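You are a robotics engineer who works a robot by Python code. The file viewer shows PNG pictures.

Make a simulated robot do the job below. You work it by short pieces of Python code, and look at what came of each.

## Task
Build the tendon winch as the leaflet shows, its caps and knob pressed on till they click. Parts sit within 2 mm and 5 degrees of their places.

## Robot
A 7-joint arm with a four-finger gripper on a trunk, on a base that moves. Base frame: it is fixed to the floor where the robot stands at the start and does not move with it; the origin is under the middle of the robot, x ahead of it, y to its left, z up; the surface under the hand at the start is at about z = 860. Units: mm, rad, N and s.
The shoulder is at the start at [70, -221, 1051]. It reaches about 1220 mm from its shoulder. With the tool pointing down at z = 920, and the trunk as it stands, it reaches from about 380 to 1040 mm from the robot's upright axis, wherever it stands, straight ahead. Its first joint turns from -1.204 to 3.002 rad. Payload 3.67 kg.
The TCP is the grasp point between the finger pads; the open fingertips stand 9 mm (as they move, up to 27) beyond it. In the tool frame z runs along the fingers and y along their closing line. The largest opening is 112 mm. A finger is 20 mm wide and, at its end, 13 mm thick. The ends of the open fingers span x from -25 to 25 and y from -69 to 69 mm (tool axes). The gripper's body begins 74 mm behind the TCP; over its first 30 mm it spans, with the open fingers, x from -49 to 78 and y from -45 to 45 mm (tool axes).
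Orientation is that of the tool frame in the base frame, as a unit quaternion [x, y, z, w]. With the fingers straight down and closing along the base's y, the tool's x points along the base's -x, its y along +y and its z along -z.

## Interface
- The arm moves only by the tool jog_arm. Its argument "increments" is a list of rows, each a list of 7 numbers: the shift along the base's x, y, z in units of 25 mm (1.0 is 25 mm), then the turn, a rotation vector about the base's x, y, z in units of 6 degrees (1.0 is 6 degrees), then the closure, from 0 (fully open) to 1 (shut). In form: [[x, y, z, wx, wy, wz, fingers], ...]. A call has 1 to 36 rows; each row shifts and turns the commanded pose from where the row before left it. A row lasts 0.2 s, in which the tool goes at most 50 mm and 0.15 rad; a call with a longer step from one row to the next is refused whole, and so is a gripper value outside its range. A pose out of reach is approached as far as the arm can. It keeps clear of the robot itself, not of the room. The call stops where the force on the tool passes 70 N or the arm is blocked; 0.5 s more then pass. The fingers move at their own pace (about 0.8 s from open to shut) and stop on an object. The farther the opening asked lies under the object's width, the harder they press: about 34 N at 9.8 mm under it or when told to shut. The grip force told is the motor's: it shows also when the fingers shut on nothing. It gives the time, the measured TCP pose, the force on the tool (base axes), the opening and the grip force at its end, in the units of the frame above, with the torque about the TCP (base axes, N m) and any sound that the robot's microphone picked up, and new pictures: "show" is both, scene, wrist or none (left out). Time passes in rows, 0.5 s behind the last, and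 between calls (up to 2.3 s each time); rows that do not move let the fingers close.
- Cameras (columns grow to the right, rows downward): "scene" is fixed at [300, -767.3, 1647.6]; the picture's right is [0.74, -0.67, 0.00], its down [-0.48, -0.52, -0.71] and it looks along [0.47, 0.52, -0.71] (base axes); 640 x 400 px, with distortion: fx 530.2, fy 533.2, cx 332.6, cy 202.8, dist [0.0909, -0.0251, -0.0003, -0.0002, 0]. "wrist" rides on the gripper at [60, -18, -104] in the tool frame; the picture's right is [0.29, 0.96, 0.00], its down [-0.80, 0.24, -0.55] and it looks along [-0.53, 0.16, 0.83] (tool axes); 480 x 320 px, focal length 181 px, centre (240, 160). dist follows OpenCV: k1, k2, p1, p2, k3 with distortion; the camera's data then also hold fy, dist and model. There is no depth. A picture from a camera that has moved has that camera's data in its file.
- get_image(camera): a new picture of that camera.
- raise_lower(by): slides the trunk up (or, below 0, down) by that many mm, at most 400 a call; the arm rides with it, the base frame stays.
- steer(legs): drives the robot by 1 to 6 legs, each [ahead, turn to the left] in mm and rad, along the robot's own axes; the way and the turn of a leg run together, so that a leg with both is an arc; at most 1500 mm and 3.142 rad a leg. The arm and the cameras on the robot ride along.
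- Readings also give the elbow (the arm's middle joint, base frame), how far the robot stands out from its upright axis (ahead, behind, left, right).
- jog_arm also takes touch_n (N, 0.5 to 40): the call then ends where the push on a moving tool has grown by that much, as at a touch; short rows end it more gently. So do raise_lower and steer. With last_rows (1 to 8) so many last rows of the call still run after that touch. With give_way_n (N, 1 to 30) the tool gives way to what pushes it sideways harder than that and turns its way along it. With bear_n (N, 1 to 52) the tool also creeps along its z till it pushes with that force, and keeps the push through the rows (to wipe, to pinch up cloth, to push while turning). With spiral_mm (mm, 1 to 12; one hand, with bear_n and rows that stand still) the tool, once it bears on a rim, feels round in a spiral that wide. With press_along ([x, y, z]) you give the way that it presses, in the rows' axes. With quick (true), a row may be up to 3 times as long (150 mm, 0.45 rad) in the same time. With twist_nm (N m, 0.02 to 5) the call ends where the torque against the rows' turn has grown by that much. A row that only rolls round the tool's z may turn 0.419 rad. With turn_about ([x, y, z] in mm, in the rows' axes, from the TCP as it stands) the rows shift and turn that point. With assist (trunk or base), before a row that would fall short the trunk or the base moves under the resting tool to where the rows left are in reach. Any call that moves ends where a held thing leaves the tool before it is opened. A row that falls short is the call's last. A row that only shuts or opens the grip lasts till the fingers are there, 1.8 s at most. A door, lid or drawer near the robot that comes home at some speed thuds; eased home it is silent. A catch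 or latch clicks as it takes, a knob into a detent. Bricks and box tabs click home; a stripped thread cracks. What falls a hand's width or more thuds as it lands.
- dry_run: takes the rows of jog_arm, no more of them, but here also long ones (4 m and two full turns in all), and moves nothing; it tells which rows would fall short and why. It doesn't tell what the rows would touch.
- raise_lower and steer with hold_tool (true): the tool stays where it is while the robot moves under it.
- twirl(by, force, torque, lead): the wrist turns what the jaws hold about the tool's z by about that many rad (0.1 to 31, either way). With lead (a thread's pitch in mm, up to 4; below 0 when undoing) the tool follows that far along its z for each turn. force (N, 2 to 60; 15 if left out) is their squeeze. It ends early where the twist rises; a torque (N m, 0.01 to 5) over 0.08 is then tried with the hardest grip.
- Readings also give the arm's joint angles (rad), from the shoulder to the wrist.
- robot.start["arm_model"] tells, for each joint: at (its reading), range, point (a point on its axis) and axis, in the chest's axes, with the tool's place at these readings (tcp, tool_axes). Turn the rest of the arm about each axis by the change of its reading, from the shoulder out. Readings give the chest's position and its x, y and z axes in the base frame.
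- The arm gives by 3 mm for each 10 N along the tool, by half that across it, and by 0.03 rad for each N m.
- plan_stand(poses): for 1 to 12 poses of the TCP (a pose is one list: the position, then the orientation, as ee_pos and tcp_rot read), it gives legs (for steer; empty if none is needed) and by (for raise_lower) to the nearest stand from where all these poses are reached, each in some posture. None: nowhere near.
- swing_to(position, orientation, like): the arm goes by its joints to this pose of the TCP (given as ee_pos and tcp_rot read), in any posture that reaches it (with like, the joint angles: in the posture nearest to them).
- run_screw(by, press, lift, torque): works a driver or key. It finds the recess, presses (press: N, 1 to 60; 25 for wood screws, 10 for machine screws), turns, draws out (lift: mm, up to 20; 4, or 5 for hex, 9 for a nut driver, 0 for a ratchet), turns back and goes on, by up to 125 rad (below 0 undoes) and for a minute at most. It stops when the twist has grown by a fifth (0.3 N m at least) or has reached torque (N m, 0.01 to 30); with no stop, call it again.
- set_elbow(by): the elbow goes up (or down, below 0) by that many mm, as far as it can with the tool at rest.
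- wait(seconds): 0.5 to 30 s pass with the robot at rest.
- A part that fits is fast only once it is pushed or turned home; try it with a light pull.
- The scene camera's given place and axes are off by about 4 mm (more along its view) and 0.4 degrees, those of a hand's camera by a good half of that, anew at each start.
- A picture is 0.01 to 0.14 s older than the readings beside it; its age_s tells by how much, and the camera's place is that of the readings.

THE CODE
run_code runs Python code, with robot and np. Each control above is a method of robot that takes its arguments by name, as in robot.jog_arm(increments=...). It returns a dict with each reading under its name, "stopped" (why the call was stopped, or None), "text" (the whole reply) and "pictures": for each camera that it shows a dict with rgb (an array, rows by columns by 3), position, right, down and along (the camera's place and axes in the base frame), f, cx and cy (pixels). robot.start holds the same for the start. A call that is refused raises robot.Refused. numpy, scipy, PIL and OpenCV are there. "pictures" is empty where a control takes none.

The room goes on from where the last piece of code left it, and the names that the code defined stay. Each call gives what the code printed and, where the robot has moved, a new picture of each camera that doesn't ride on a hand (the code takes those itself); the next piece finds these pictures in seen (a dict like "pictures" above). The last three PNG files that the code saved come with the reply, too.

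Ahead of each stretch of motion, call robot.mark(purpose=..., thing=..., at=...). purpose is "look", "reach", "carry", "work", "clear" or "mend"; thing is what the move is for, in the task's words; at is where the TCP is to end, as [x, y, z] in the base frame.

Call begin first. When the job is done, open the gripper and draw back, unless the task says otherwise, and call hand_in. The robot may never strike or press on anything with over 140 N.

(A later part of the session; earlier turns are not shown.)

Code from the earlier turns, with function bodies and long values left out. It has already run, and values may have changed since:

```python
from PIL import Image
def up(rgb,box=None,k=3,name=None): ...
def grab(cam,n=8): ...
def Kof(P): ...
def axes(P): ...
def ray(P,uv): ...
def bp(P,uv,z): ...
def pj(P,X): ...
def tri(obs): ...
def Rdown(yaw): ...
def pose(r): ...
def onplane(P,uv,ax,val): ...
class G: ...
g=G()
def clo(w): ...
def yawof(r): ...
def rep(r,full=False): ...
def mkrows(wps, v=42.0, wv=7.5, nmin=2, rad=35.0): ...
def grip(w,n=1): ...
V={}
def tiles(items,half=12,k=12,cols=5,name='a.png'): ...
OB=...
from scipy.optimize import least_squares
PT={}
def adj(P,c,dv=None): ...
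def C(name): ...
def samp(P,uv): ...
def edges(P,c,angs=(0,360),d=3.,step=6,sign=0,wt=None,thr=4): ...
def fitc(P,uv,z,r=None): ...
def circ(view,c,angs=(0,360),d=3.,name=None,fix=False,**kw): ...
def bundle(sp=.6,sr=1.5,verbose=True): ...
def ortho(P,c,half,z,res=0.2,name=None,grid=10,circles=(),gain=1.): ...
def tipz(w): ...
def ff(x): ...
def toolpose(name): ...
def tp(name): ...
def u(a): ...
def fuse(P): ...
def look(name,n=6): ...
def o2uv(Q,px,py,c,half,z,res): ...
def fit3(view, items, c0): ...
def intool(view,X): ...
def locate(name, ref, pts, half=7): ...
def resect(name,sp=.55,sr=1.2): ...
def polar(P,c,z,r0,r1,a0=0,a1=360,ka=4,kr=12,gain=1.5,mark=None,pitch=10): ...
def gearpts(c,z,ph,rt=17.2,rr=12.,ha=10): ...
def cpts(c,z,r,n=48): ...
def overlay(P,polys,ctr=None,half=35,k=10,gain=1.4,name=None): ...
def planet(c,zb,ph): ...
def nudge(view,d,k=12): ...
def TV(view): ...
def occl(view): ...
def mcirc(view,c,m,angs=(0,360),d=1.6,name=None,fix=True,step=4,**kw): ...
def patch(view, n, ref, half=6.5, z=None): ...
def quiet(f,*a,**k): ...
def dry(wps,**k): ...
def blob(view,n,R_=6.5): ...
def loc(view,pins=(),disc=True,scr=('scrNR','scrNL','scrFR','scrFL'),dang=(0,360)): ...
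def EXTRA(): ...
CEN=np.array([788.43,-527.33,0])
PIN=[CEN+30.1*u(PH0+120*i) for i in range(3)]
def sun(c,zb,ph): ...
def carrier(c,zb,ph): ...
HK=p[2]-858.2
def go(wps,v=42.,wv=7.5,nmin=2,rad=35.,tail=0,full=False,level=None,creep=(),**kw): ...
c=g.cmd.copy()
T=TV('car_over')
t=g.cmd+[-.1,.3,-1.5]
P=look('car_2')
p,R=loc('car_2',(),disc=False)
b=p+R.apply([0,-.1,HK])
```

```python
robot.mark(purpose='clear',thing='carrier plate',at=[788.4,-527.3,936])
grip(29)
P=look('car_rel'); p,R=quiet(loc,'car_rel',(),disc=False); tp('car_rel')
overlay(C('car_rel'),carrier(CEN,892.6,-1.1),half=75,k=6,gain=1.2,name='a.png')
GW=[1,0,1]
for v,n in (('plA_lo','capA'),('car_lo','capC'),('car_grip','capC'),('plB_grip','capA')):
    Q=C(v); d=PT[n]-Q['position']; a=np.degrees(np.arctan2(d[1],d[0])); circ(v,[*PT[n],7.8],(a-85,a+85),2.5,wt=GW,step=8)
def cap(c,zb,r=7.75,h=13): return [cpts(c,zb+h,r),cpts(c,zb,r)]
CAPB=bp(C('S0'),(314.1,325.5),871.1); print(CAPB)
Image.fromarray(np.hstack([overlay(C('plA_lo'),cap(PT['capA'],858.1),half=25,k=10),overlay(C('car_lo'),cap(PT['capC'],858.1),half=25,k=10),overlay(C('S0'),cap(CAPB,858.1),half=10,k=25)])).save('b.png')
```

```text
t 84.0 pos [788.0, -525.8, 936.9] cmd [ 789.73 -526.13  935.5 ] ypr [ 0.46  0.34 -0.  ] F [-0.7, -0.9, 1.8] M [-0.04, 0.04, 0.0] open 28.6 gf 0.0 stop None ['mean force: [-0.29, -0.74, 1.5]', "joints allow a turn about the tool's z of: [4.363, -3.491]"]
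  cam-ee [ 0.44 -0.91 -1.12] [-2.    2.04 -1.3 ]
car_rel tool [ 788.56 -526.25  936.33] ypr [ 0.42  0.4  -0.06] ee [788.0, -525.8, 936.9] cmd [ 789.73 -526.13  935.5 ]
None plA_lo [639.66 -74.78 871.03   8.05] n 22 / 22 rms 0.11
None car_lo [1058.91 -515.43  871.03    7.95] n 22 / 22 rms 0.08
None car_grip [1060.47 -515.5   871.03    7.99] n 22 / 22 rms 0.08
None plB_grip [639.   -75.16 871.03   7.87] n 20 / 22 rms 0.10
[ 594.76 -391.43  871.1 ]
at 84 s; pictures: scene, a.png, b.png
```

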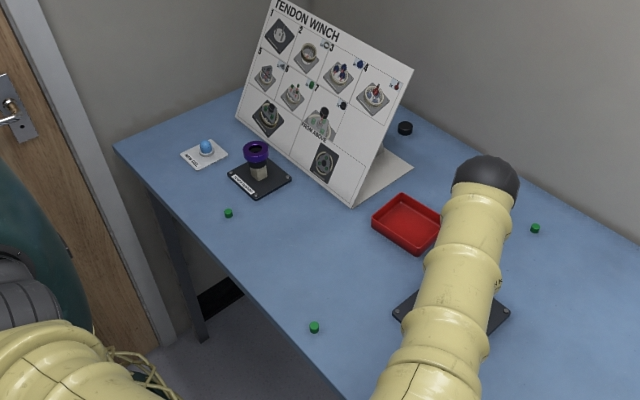

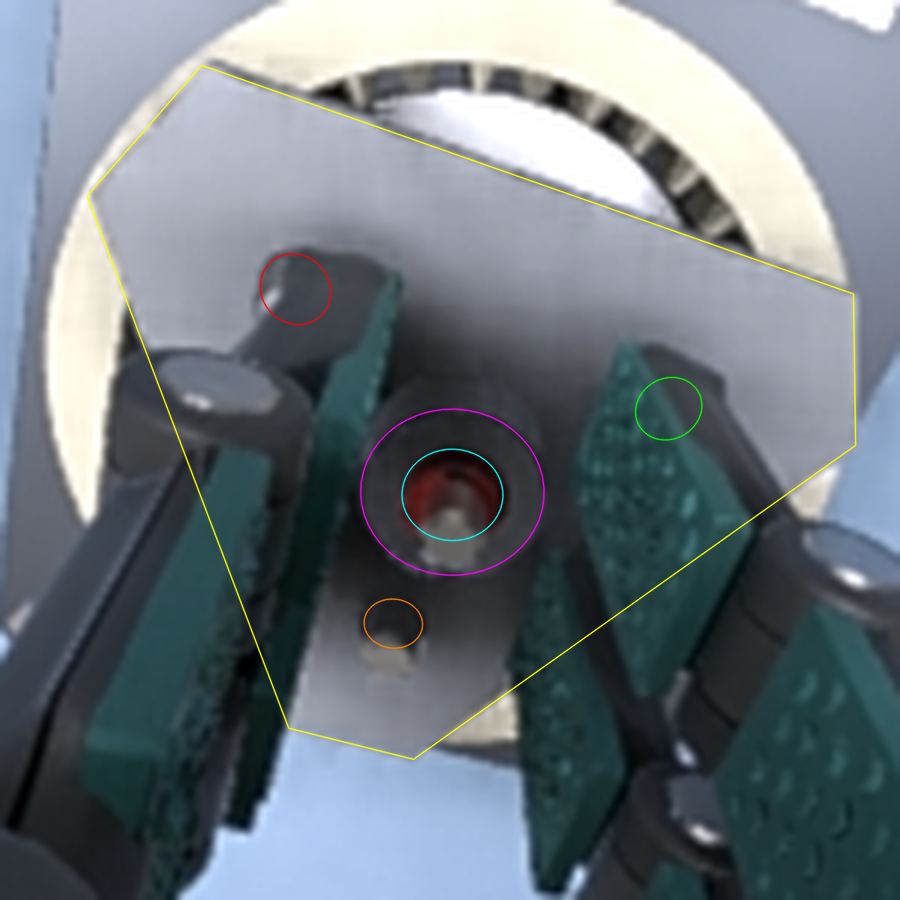

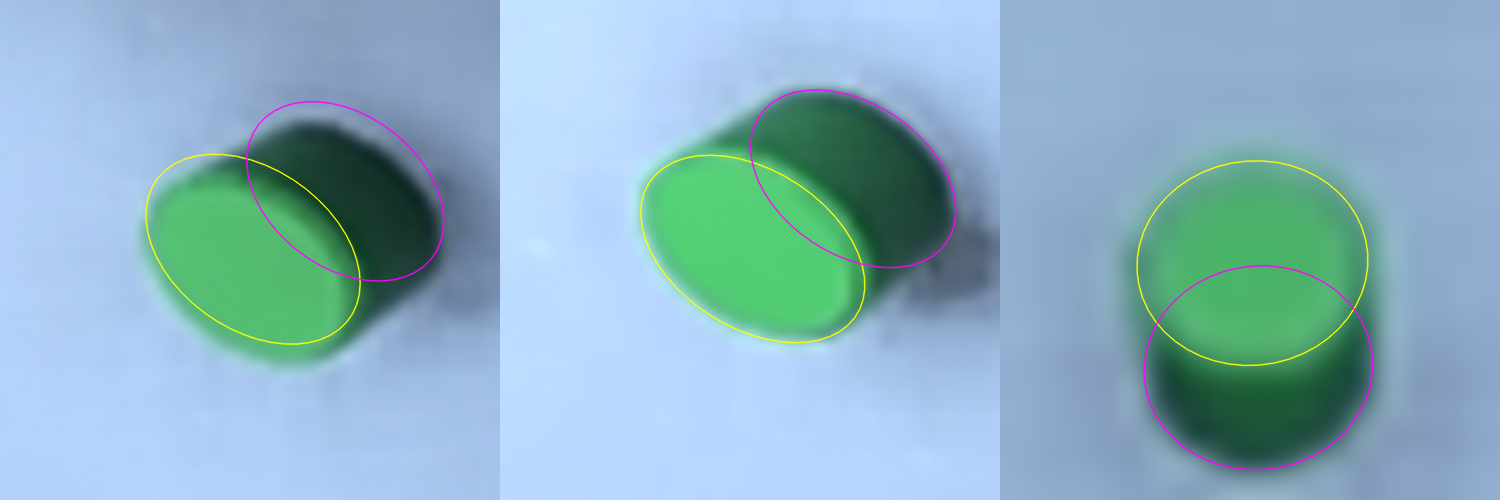

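```python
def cap(c,zb,r=8,h=13): return [cpts(c,zb+h,r),cpts(c,zb,r)]
t=np.r_[CAPB[:2],0]+15*u(45)+[.8,.8,0]; c=g.cmd.copy()
wp=[([c[0],c[1],978],None,29),([t[0],t[1],960],45,34),([t[0],t[1],887.3],45,34)]
dry(wp,rad=20)
rows,_=mkrows(wp,rad=20); assert 'every row' in robot.dry_run(increments=[[float(x) for x in r] for r in rows])['text']
robot.mark(purpose='reach',thing='cap 1',at=[float(t[0]),float(t[1]),887.5])
go(wp,rad=20,creep=(3,1.5,.7),level=(.05,-.25))
P=look('cB_lo'); p,R=tp('cB_lo'); up(P['rgb'],None,2,'b.png')
cc=circ('cB_lo',[*CAPB,8],(-40,130),3,wt=GW,step=8); print('in tool',intool('cB_lo',cc[:3]))
V['S6']=grab('scene',8)
overlay(C('S6'),carrier(CEN,892.6,-1.1),half=45,k=10,gain=1.2,name='a.png')
```

```text
dry: 11 every row is in reach
t 87.1 pos [604.7, -379.7, 889.4] cmd [ 606.17 -380.02  887.3 ] ypr [44.92 -0.11  0.04] F [0.1, -0.1, -0.2] M [0.03, -0.01, 0.0] open 34.4 gf 0.0 stop None ["joints allow a turn about the tool's z of: [2.793, -3.142]"]
  cam-ee [ 0.85 -1.31 -1.87] [-0.23 -1.35 -2.66]
cB_lo tool [ 605.13 -380.36  888.46] ypr [44.85 -0.14  0.04] ee [604.7, -379.7, 889.4] cmd [ 606.17 -380.02  887.3 ]
None cB_lo [ 595.72 -390.71  871.1     8.05] n 18 / 22 rms 0.14
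in tool [14.01 -0.68 17.33]
at 87 s; pictures: scene, b.png, a.png
```

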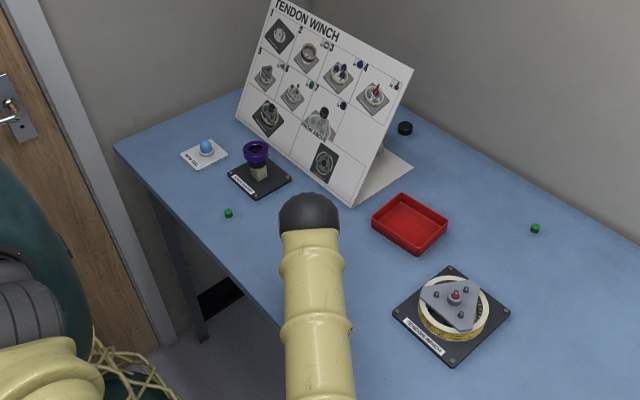

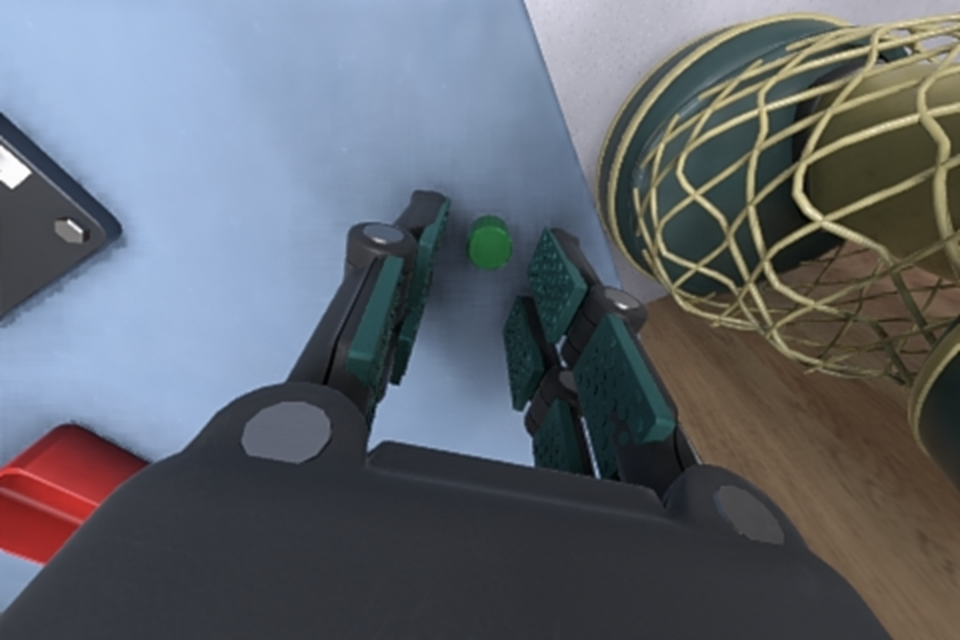

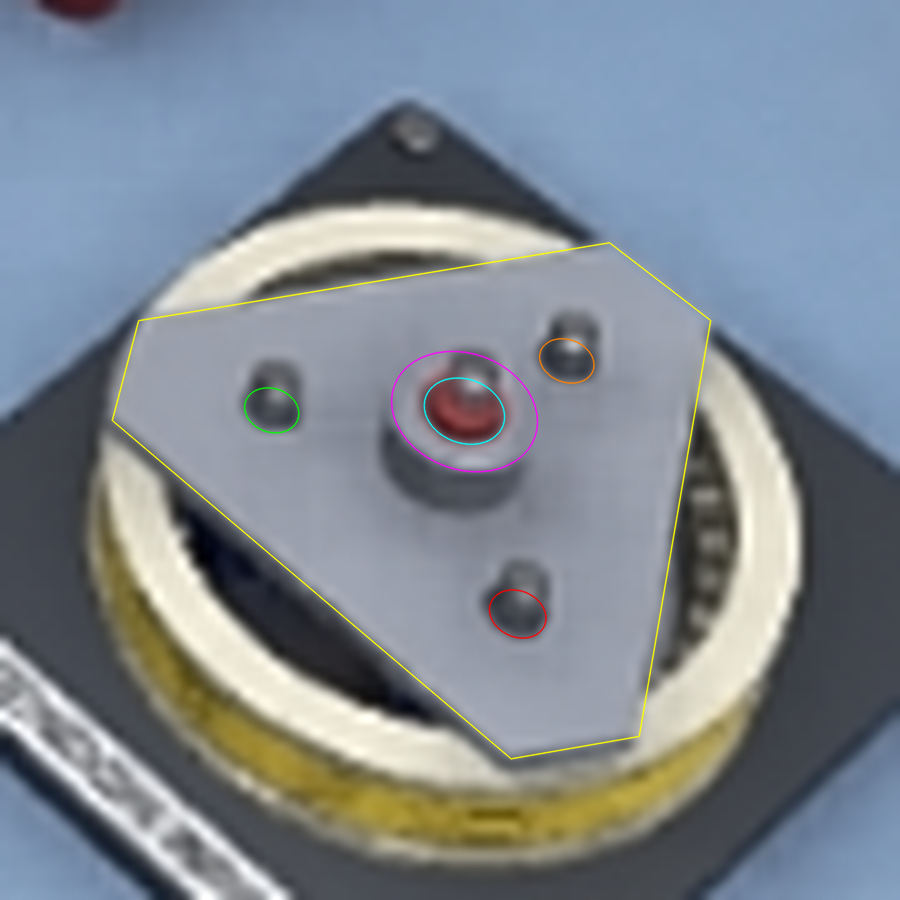

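```python
def capfit(view,h,x0=-14.5,r=8.,H=13,show=True,wt=(1,-1.3,1)):
    T=TV(view); c=np.array([x0,0.]); 
    for d in (2.5,1.3):
        e1=edges(T,[*c,H-h-.3,r],(-18,62),d,step=5,wt=wt,thr=1); e2=edges(T,[*c,-h,r],(130,235),d,step=5,wt=wt,thr=1)
        f=lambda x: np.r_[np.linalg.norm(bp(T,e1,H-h-.3)[:,:2]-x,axis=1)-r,np.linalg.norm(bp(T,e2,-h)[:,:2]-x,axis=1)-r]
        s=least_squares(f,c,loss='cauchy',f_scale=.25); c=s.x
    print('cap in hand',c,'res',np.median(s.fun[:len(e1)]).round(2),np.median(s.fun[len(e1):]).round(2),'rms %.2f'%s.fun.std())
    return np.array([-c[0],c[1],h]),overlay(T,cap(c,-h,r,H),half=25,k=12,gain=2.5)
grip(0)
P=look('cB_grip'); p,R=tp('cB_grip'); HB=(p[2]+888.46)/2-858.2
assert 13<g.r['opening']<18
xb,a=capfit('cB_grip',HB)
t=PIN[1]+xb[0]*u(90)+[1.2,1.2,0]
robot.mark(purpose='carry',thing='cap 1',at=[float(t[0]),float(t[1]),936])
c=g.cmd.copy(); go([([c[0],c[1],955],None,0),([t[0],t[1],975],90,0),([t[0],t[1],908+HB+3.2],90,0)],rad=30,creep=(3,1.5,.7))
P=look('cB_over'); up(P['rgb'],None,3,'b.png'); p,R=loc('cB_over',(),disc=False); xb,b=capfit('cB_over',HB); Image.fromarray(np.hstack([a,b])).save('a.png')
b=p+R.apply(xb); print('bottom',b,'need',PIN[1][:2]-b[:2])
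Q=C('cB_over'); tiles([(n,Q,pj(Q,PT[n])) for n in ('scrNR','scrNL','scrFR','pin0','pin2')],half=10,name='c.png')
```

```text
t 87.6 pos [605.7, -380.9, 888.8] cmd [ 606.17 -380.02  887.3 ] ypr [44.92 -0.06  0.15] F [-1.5, -0.4, -0.1] M [-0.02, -0.01, -0.02] open 16.0 gf 33.8 stop None ['mean force: [0.05, 0.03, 0.18]', "joints allow a turn about the tool's z of: [2.793, -3.142]"]
  cam-ee [-0.74 -0.54  0.44] [-1.5  -1.39 -2.28]
cB_grip tool [ 605.33 -381.17  889.02] ypr [44.86 -0.1   0.11] ee [605.7, -380.9, 888.8] cmd [ 606.17 -380.02  887.3 ]
cap in hand [-13.9    0.13] res -0.25 0.01 rms 0.40
t 90.8 pos [775.4, -485.9, 942.4] cmd [ 775.08 -485.87  941.74] ypr [90.    0.08  0.08] F [0.0, 0.2, 0.0] M [0.0, 0.0, 0.01] open 16.0 gf 33.9 stop None ["joints allow a turn about the tool's z of: [4.014, -1.92]"]
  cam-ee [-0.98 -1.02 -0.48] [-1.06 -1.29 -2.25]
  scrNR area 49 [-0.1   0.02  0.  ]
  scrFL area 52 [ 0.19 -0.06  0.  ]
resect [-0.6   0.23 -1.25  0.06  0.19  0.84] cost 2.1
cB_over tool [ 774.24 -486.19  940.92] ypr [89.98  0.06  0.05] ee [775.4, -485.9, 942.4] cmd [ 775.08 -485.87  941.74]
cap in hand [-14.02   0.07] res -0.02 -0.08 rms 0.37
bottom [ 774.13 -500.18  910.36] need [-0.25 -0.8 ]
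at 91 s; pictures: scene, b.png, a.png, c.png
```

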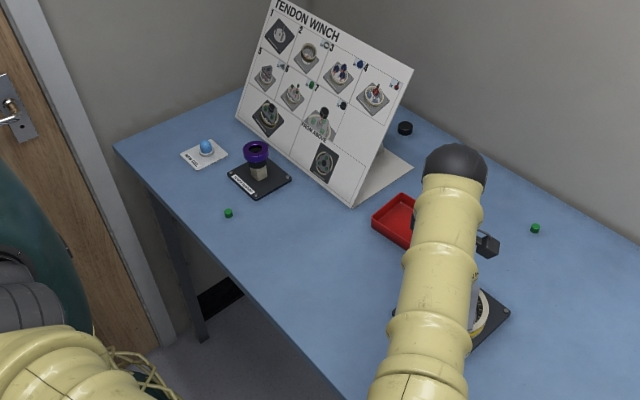

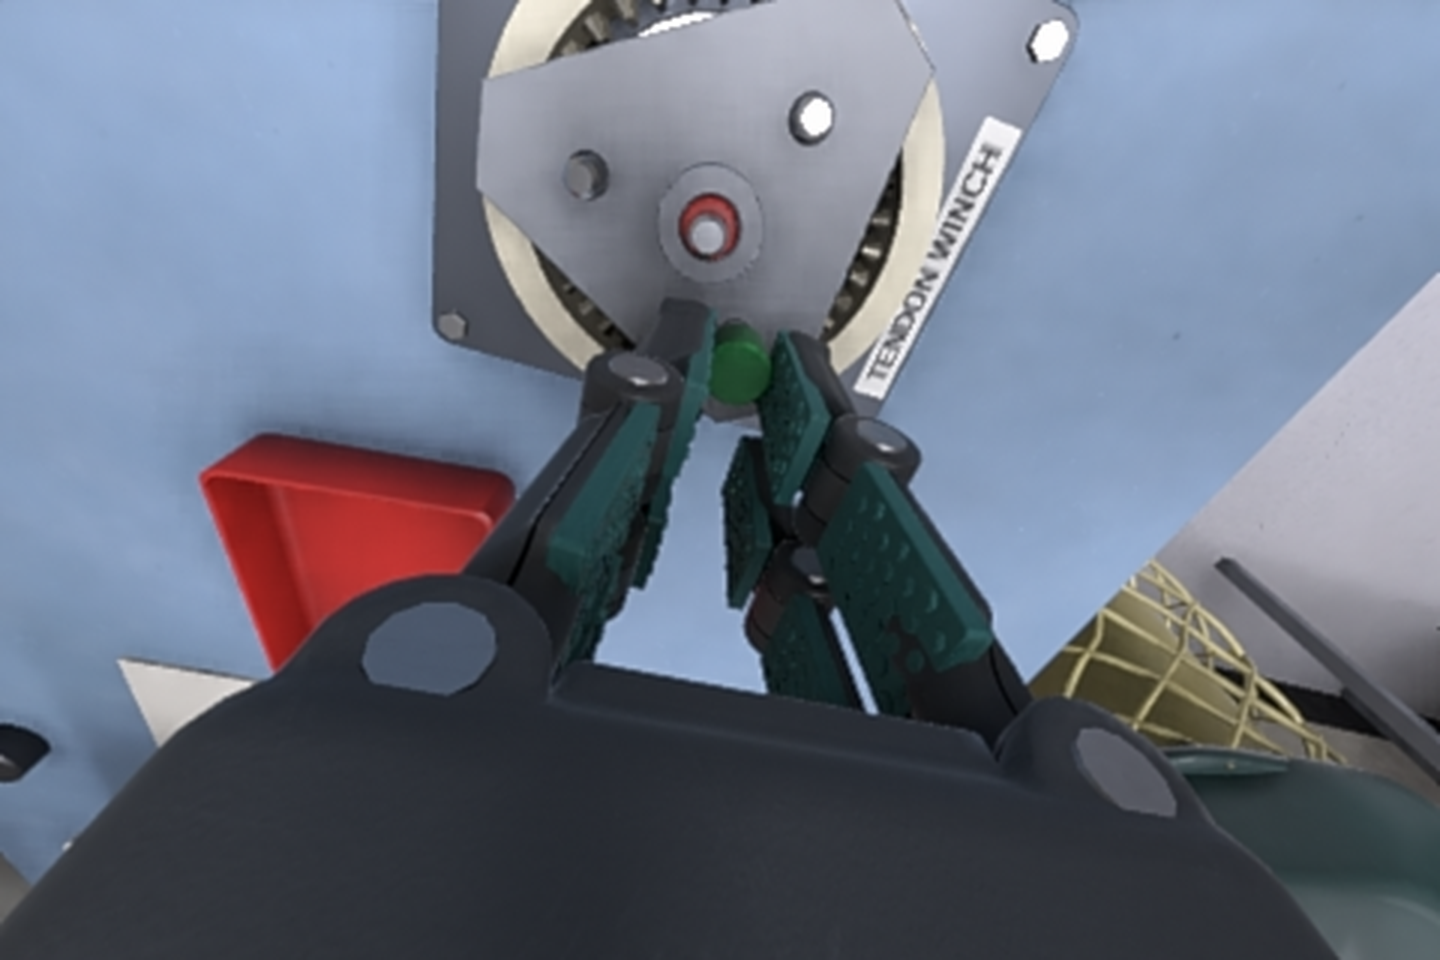

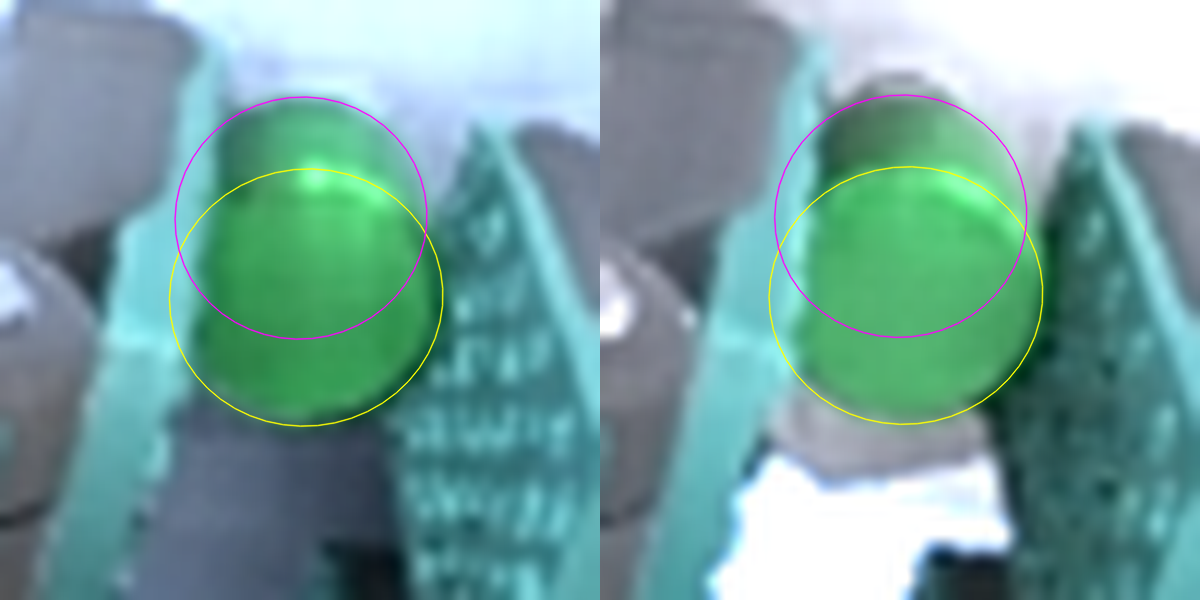

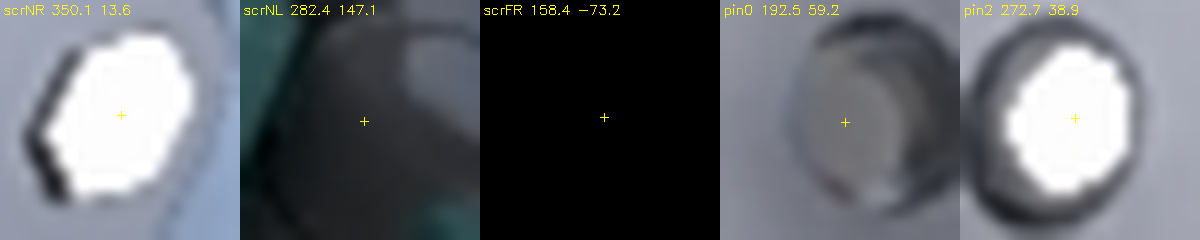

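```python
t=g.cmd+[-.4,-.6,-1.]
go([(t,None,None),([t[0],t[1],928.5],None,None)],v=1.6,rad=.4,touch_n=6)
P=look('cB_2'); p,R=quiet(loc,'cB_2',(2,),disc=False); tp('cB_2'); xb2,b=capfit('cB_2',HB); Image.fromarray(b).save('a.png')
b=p+R.apply(xb); print('bottom',b,'need',PIN[1][:2]-b[:2])
```

```text
t 93.2 pos [773.5, -487.0, 930.7] cmd [ 774.68 -486.47  928.5 ] ypr [90.   -0.08  0.08] F [1.1, 1.5, 5.2] M [-0.06, -0.01, -0.01] open 16.0 gf 33.8 stop None ["joints allow a turn about the tool's z of: [4.014, -1.92]"]
  cam-ee [ 1.05 -0.13  0.94] [-2.17  0.71 -2.94]
cB_2 tool [ 773.63 -487.12  929.83] ypr [89.99 -0.07  0.03] ee [773.5, -487.0, 930.7] cmd [ 774.68 -486.47  928.5 ]
cap in hand [-13.95   0.19] res -0.07 -0.04 rms 0.27
bottom [ 773.59 -501.12  899.29] need [0.29 0.14]
at 93 s; pictures: scene, a.png
```

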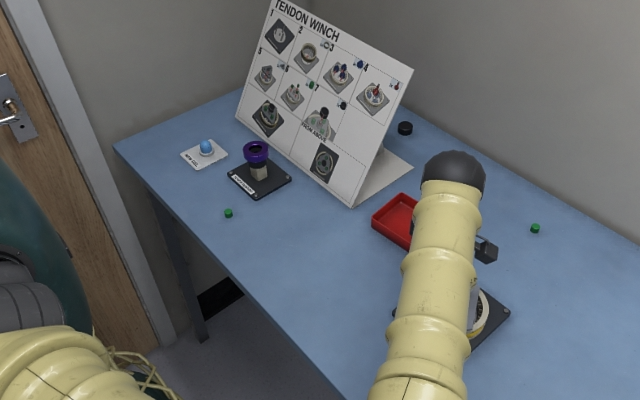

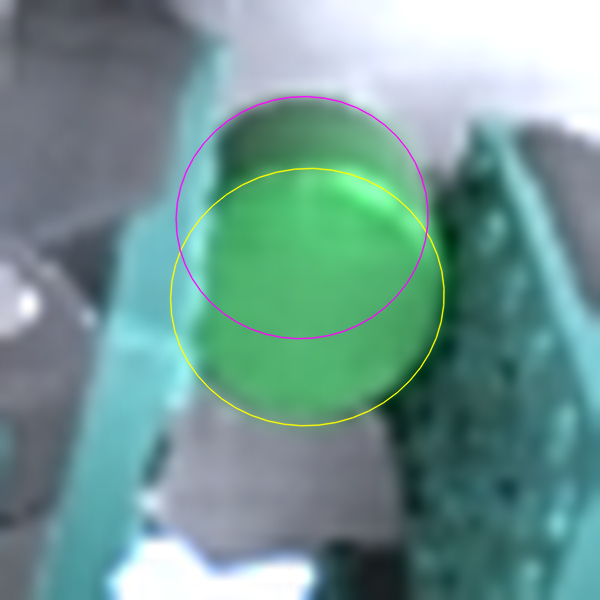

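```python
robot.mark(purpose='work',thing='cap 1',at=[773.7,-487,928.5])
r=go([(g.cmd+[0,0,-6.5],None,None)],v=1.5,tail=2,full=True)
P=look('cB_3'); p,R=quiet(loc,'cB_3',(2,),disc=False); tp('cB_3'); xb2,b=capfit('cB_3',HB); Image.fromarray(b).save('a.png')
b=p+R.apply(xb); print('bottom',b,'need',PIN[1][:2]-b[:2])
```

```text
t: 95.1
ee_pos: [773.2, -485.7, 930.4]
tcp_rot: [-0.707, 0.707, -0.003, -0.001]
ft_force: [-0.7, 0.2, 16.1]
mean force: [-0.21, -0.11, 15.95]
moment: [-0.2, 0.0, -0.05]
opening: 16.0
grasp_force: 33.5
joint angles: [2.489, 1.279, 0.709, 1.97, -1.351, -1.515, -0.997]
elbow: [350.8, -710.4, 1169.2]
joints allow a turn about the tool's z of: [4.014, -1.92]
trunk travel left (down, up): [-498.0, 342.0]
robot x, y, heading: [161.7, -0.3, -0.002]
stands out: [672.0, 280.0, 300.0, 804.0]
chest position: [157.3, -0.7, 1050.9]
chest axes: [[1.0, -0.0046, 0.0008], [0.0046, 1.0, -0.0001], [-0.0007, 0.0001, 1.0]]
heard: snap
  cam-ee [ 1.59 -1.85 -1.91] [-1.8  -0.92 -1.71]
cB_3 tool [ 773.55 -486.52  928.52] ypr [89.99 -0.2  -0.35] ee [773.2, -485.7, 930.4] cmd [ 774.68 -486.47  922.  ]
cap in hand [-13.97   0.17] res -0.04 -0.05 rms 0.26
bottom [ 773.58 -500.73  898.06] need [ 0.3  -0.25]
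at 95 s; pictures: scene, a.png
```

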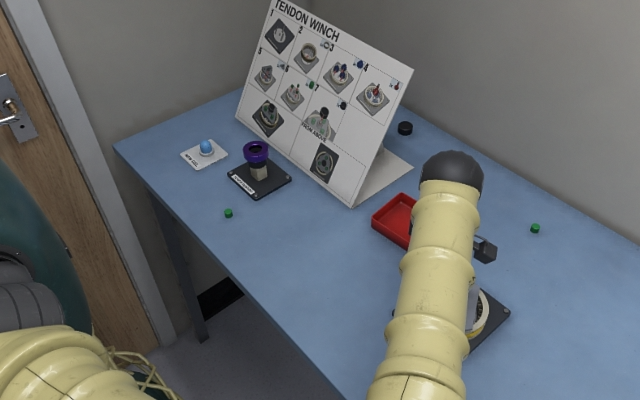

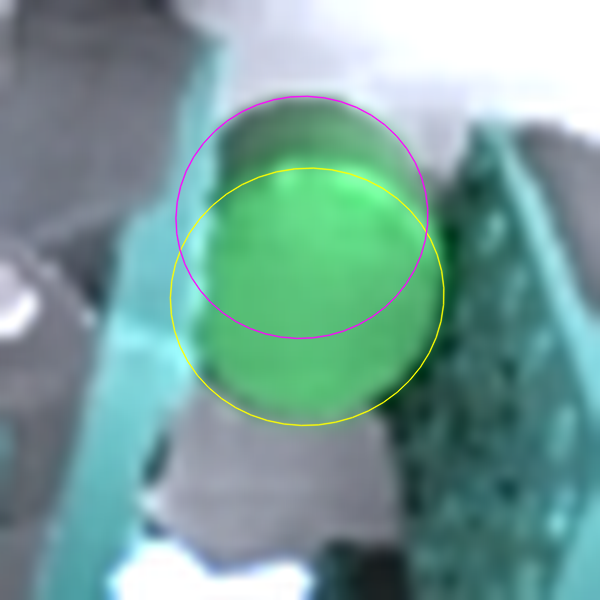

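```python
robot.mark(purpose='work',thing='cap 1',at=[773.7,-487,930])
r=go([([g.cmd[0],g.cmd[1],930.2],None,None)],v=3,tail=2)
P=look('cB_4'); p,R=quiet(loc,'cB_4',(2,),disc=False); b=p+R.apply(xb); print('bottom',b)
```

```text
t 96.8 pos [773.4, -485.9, 930.5] cmd [ 774.68 -486.47  930.2 ] ypr [89.84  0.16  0.16] F [-2.9, 0.2, 0.5] M [0.03, 0.05, -0.05] open 16.0 gf 34.1 stop None ['mean force: [-2.26, 0.47, -1.19]', "joints allow a turn about the tool's z of: [4.014, -1.92]"]
  cam-ee [ 0.5  -1.17 -0.49] [-0.15 -0.17 -0.1 ]
bottom [ 773.84 -500.64  899.63]
at 97 s; pictures: scene
```

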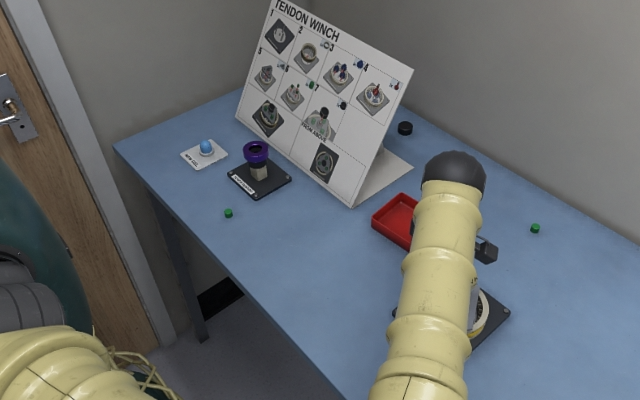

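```python
r=go([(g.cmd+[0,0,1.4],None,None)],v=1,tail=2)
P=look('cB_5'); p,R=quiet(loc,'cB_5',(2,),disc=False); b=p+R.apply(xb); print('bottom',b)
for v in ('cB_2','cB_3','cB_4','cB_5'): print(v,[np.round(OB.get((n,v),(0,0)),2) for n in ('pin2','scrFL','scrNR')])
```

```text
t 98.1 pos [773.3, -486.0, 930.5] cmd [ 774.68 -486.47  931.6 ] ypr [89.92  0.08  0.24] F [-0.8, -1.1, -6.0] M [0.04, 0.02, 0.01] open 16.0 gf 34.2 stop None ['mean force: [-0.23, -0.81, -6.23]', "joints allow a turn about the tool's z of: [4.014, -1.92]"]
  cam-ee [ 0.54 -1.21 -0.51] [ 0.06  0.38 -0.76]
bottom [ 773.79 -500.66  899.6 ]
cB_2 [array([273.96,  40.38]), array([145.33, 113.15]), array([357.01,  13.18])]
cB_3 [array([274.41,  39.44]), array([144.87, 113.48]), array([357.84,  12.65])]
cB_4 [array([274.55,  39.47]), array([0, 0]), array([0, 0])]
cB_5 [array([274.55,  39.53]), array([0, 0]), array([0, 0])]
at 98 s; pictures: scene
```

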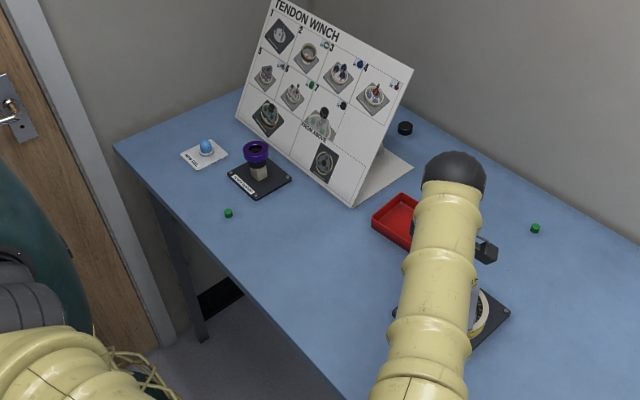

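```python
robot.mark(purpose='clear',thing='cap 1',at=[774,-486,975])
grip(24)
CAPA=np.array([639,-75,871.1]); t=CAPA+15*u(45)+[.8,.8,0]; c=g.cmd.copy()
wp=[([c[0],c[1],975],None,24),([t[0],t[1],960],45,34),([t[0],t[1],887.3],45,34)]
rows,_=mkrows(wp,rad=20); assert 'every row' in robot.dry_run(increments=[[float(x) for x in r] for r in rows])['text']
robot.mark(purpose='reach',thing='cap 2',at=[float(t[0]),float(t[1]),888])
go(wp,rad=20,creep=(3,1.5,.7))
P=look('cA_lo'); p,R=tp('cA_lo'); up(P['rgb'],None,2,'b.png'); zlo=p[2]
cc=circ('cA_lo',[*CAPA,8],(-40,130),3,wt=GW,step=8); print('in tool',intool('cA_lo',cc[:3]))
V['S7']=grab('scene',8)
overlay(C('S7'),carrier(CEN,892.6,-1.1)[:1]+cap(PIN[1],898.4),half=45,k=10,gain=1.2,name='a.png')
```

```text
t 99.1 pos [773.2, -485.9, 929.9] cmd [ 774.68 -486.47  931.6 ] ypr [90.    0.    0.16] F [-0.8, -0.2, -0.5] M [0.01, 0.0, 0.02] open 24.0 gf 0.2 stop None ['mean force: [0.13, 0.33, -0.48]', "joints allow a turn about the tool's z of: [4.014, -1.92]"]
t 103.4 pos [649.2, -64.0, 887.9] cmd [650.41 -63.59 887.3 ] ypr [44.92  0.04  0.11] F [0.3, 0.6, 0.5] M [0.02, -0.02, 0.01] open 33.1 gf 0.0 stop None ["joints allow a turn about the tool's z of: [3.665, -3.84]"]
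  cam-ee [ 0.6  -1.69 -1.46] [-1.5  -1.4  -1.19]
cA_lo tool [649.5  -64.84 887.17] ypr [44.89  0.    0.06] ee [649.2, -64.0, 887.9] cmd [650.41 -63.59 887.3 ]
None cA_lo [639.13 -74.85 871.1    7.79] n 22 / 22 rms 0.09
in tool [14.42  0.22 16.06]
at 103 s; pictures: scene, b.png, a.png
```

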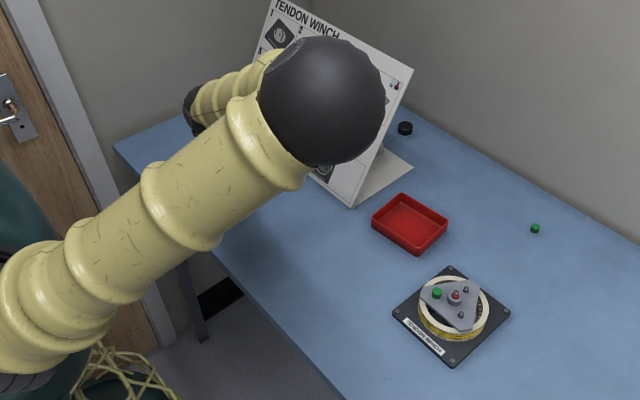

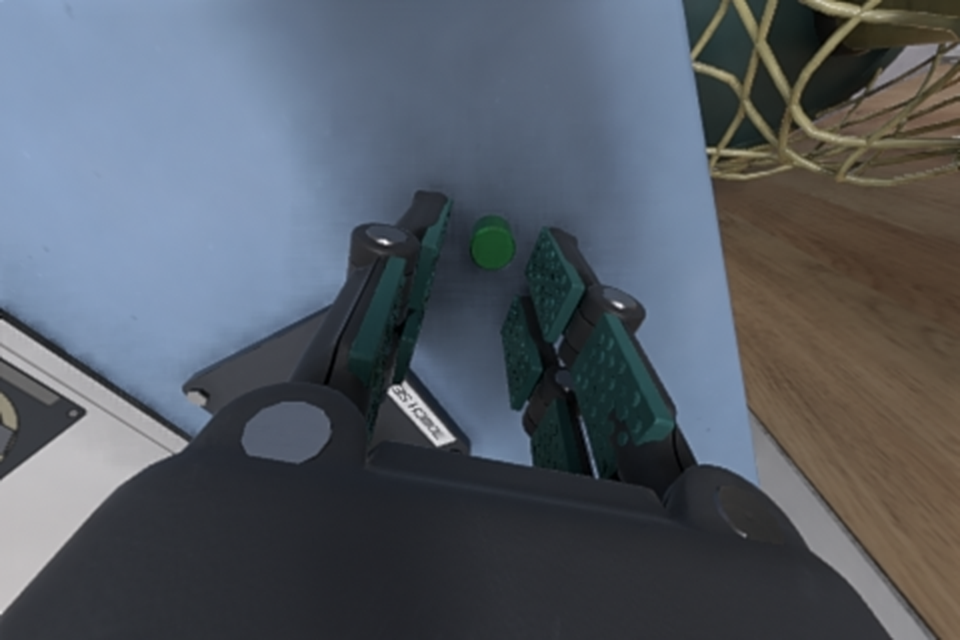

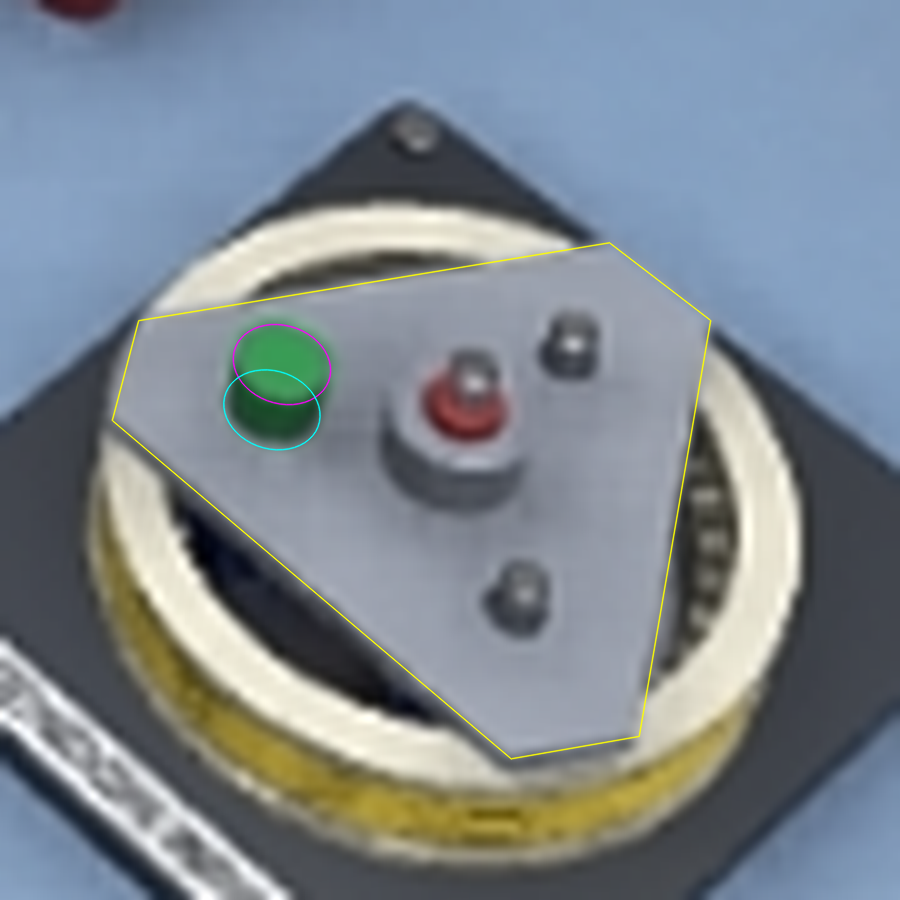

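```python
grip(0)
P=look('cA_grip'); p,R=tp('cA_grip'); HB=(p[2]+zlo)/2-858.0
assert 13<g.r['opening']<18
xb,a=capfit('cA_grip',HB)
t=PIN[0]+xb[0]*u(0)+[1.2,1.0,0]
robot.mark(purpose='carry',thing='cap 2',at=[float(t[0]),float(t[1]),929])
c=g.cmd.copy(); go([([c[0],c[1],960],None,0),([t[0],t[1],978],0,0),([t[0],t[1],908+HB+3.2],0,0)],rad=22,creep=(3,1.5,.7))
P=look('cA_over'); up(P['rgb'],None,3,'b.png'); p,R=loc('cA_over',(2,),disc=False); xb,b=capfit('cA_over',HB); Image.fromarray(np.hstack([a,b])).save('a.png')
b=p+R.apply(xb); print('HB',HB,'bottom',b,'need',PIN[0][:2]-b[:2])
Q=C('cA_over'); tiles([(n,Q,pj(Q,PT[n])) for n in ('scrNL','scrFR','lab4','pin2')],half=10,name='c.png')
```

```text
t 104.4 pos [649.4, -64.7, 889.0] cmd [650.41 -63.59 887.3 ] ypr [44.92  0.04  0.11] F [0.5, 0.4, 3.3] M [0.0, 0.05, -0.03] open 16.1 gf 33.9 stop None ['mean force: [-0.17, 0.03, 0.26]', "joints allow a turn about the tool's z of: [3.665, -3.84]"]
  cam-ee [-0.31 -0.09 -1.9 ] [-1.71 -0.49 -0.74]
cA_grip tool [649.24 -64.75 888.05] ypr [44.9   0.03  0.06] ee [649.4, -64.7, 889.0] cmd [650.41 -63.59 887.3 ]
cap in hand [-14.64   0.  ] res -0.28 0.0 rms 0.46
t 108.7 pos [832.9, -527.4, 943.3] cmd [ 834.37 -526.91  940.81] ypr [-0.11 -0.11 -0.34] F [-0.2, -0.2, 0.2] M [-0.03, -0.01, 0.05] open 16.1 gf 34.0 stop None ["joints allow a turn about the tool's z of: [4.189, -3.316]"]
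  cam-ee [-0.35 -2.17 -1.38] [-1.05  1.24 -1.88]
  scrFR area 50 [ 0.05 -0.06  0.  ]
  None [ 772.52 -552.8   907.8     2.95] n 24 / 24 rms 0.07
resect [-0.08  0.36 -0.61  0.34  0.18  0.34] cost 0.9
cA_over tool [ 832.62 -528.07  942.  ] ypr [-0.15 -0.07 -0.35] ee [832.9, -527.4, 943.3] cmd [ 834.37 -526.91  940.81]
cap in hand [-15.22  -0.02] res -0.01 -0.06 rms 0.40
HB 29.60938680013419 bottom [ 817.43 -528.23  912.37] need [1.09 0.32]
at 109 s; pictures: scene, b.png, a.png, c.png
```

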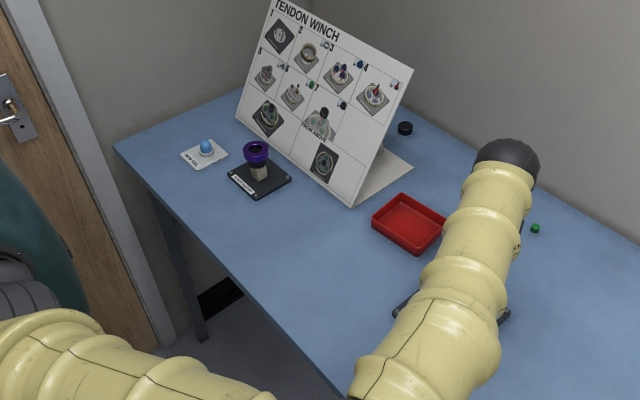

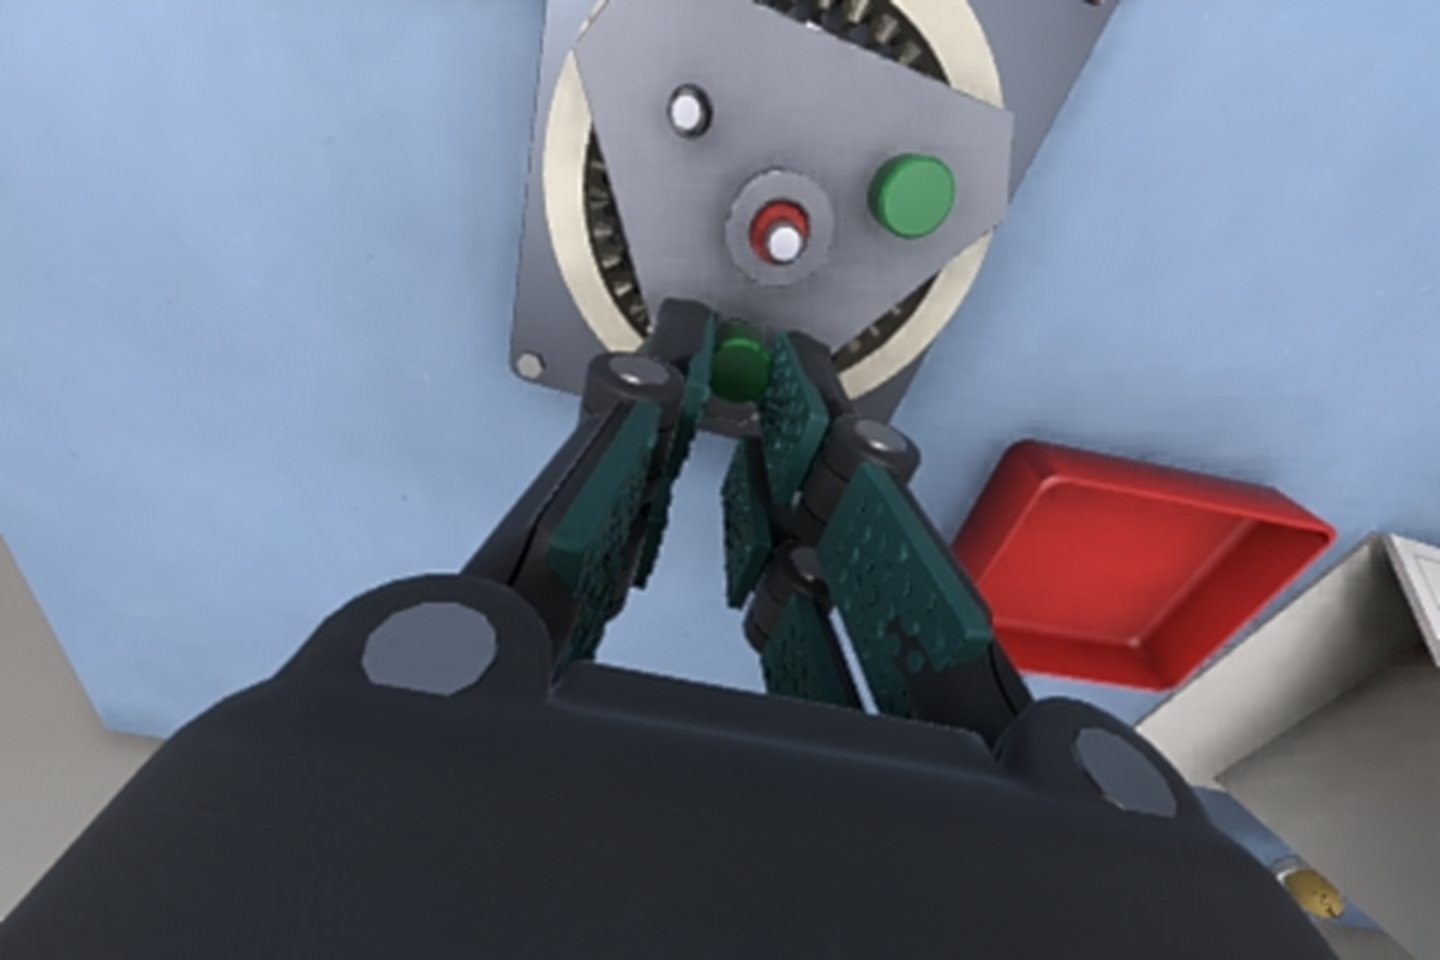

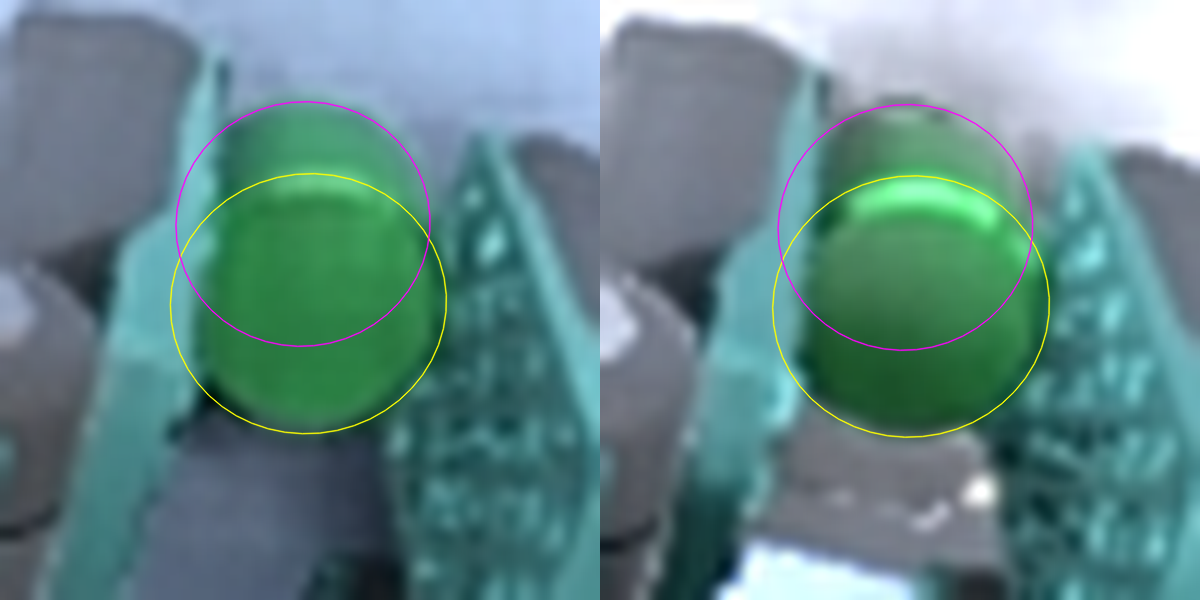

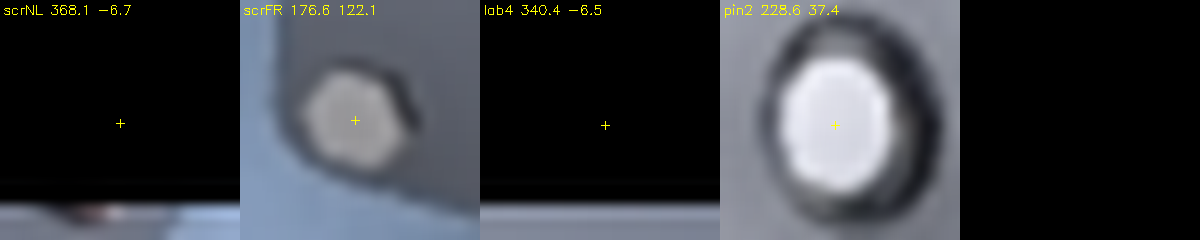

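```python
xb=np.array([14.8,-.1,HB])
t=g.cmd+[.5,.4,-1.5]
go([(t,None,None),([t[0],t[1],927.6],None,None)],v=1.8,rad=.4,touch_n=6)
P=look('cA_2'); p,R=quiet(loc,'cA_2',(2,),disc=False); b=p+R.apply(xb); print('bottom',b,'need',PIN[0][:2]-b[:2])
if b[2]<902:
    robot.mark(purpose='work',thing='cap 2',at=[833.3,-527.9,928])
    r=go([([g.cmd[0],g.cmd[1],921],None,None)],v=1.5,tail=2)
    P=look('cA_3'); p,R=quiet(loc,'cA_3',(2,),disc=False); b=p+R.apply(xb); print('bottom',b,'need',PIN[0][:2]-b[:2])
```

```text
t 110.5 pos [834.6, -527.3, 936.1] cmd [ 834.87 -526.51  935.4 ] ypr [-0.11  0.12 -0.46] F [-1.5, -1.4, 2.2] M [-0.04, 0.08, 0.03] open 16.1 gf 34.0 stop stopped in row 7: the force on the tool changed by as much as was asked; the commanded pose now lies on the row's line, as far along as the tool got ["joints allow a turn about the tool's z of: [4.189, -3.316]", "stopped in row 7: the force on the tool changed by as much as was asked; the commanded pose now lies on the row's line, as far along as the tool got"]
  cam-ee [-0.09 -1.27 -0.49] [-0.51  0.34 -1.08]
bottom [ 819.25 -527.17  906.16] need [-0.72 -0.74]
at 111 s; pictures: scene
```

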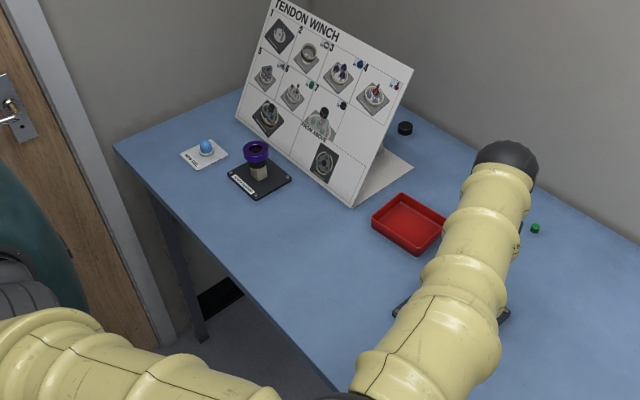

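```python
t=g.cmd+[-.8,-.8,-.6]
go([(t,None,None),([t[0],t[1],927.6],None,None)],v=1.8,rad=.4,touch_n=6,level=(.3,0))
P=look('cA_2b'); p,R=quiet(loc,'cA_2b',(2,),disc=False); b=p+R.apply(xb); print('bottom',b,'need',PIN[0][:2]-b[:2])
if b[2]<902:
    robot.mark(purpose='work',thing='cap 2',at=[833.3,-527.9,928])
    r=go([([g.cmd[0],g.cmd[1],921],None,None)],v=1.5,tail=2)
    P=look('cA_3'); p,R=quiet(loc,'cA_3',(2,),disc=False); b=p+R.apply(xb); print('bottom',b,'need',PIN[0][:2]-b[:2])
```

```text
t 112.3 pos [832.8, -527.0, 930.3] cmd [ 834.07 -527.31  927.6 ] ypr [-0.12 -0.23 -0.23] F [2.6, -2.2, 3.1] M [-0.03, -0.01, 0.02] open 16.1 gf 33.9 stop None ["joints allow a turn about the tool's z of: [4.189, -3.316]"]
  cam-ee [-1.17 -1.04 -0.19] [ 3.17  0.26 -0.52]
bottom [ 818.3  -527.44  900.29] need [ 0.22 -0.47]
t 114.2 pos [832.7, -528.0, 929.4] cmd [ 834.07 -527.31  921.  ] ypr [-0.   -0.23 -0.23] F [1.9, -3.3, 14.6] M [-0.04, 0.08, 0.03] open 16.1 gf 33.1 stop None ['mean force: [1.74, -2.98, 13.67]', "joints allow a turn about the tool's z of: [4.363, -3.316]", 'heard: snap']
  cam-ee [-0.23 -0.33 -1.39] [ 1.06 -0.4  -0.47]
bottom [ 818.59 -527.87  899.07] need [-0.07 -0.04]
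at 114 s; pictures: scene
```

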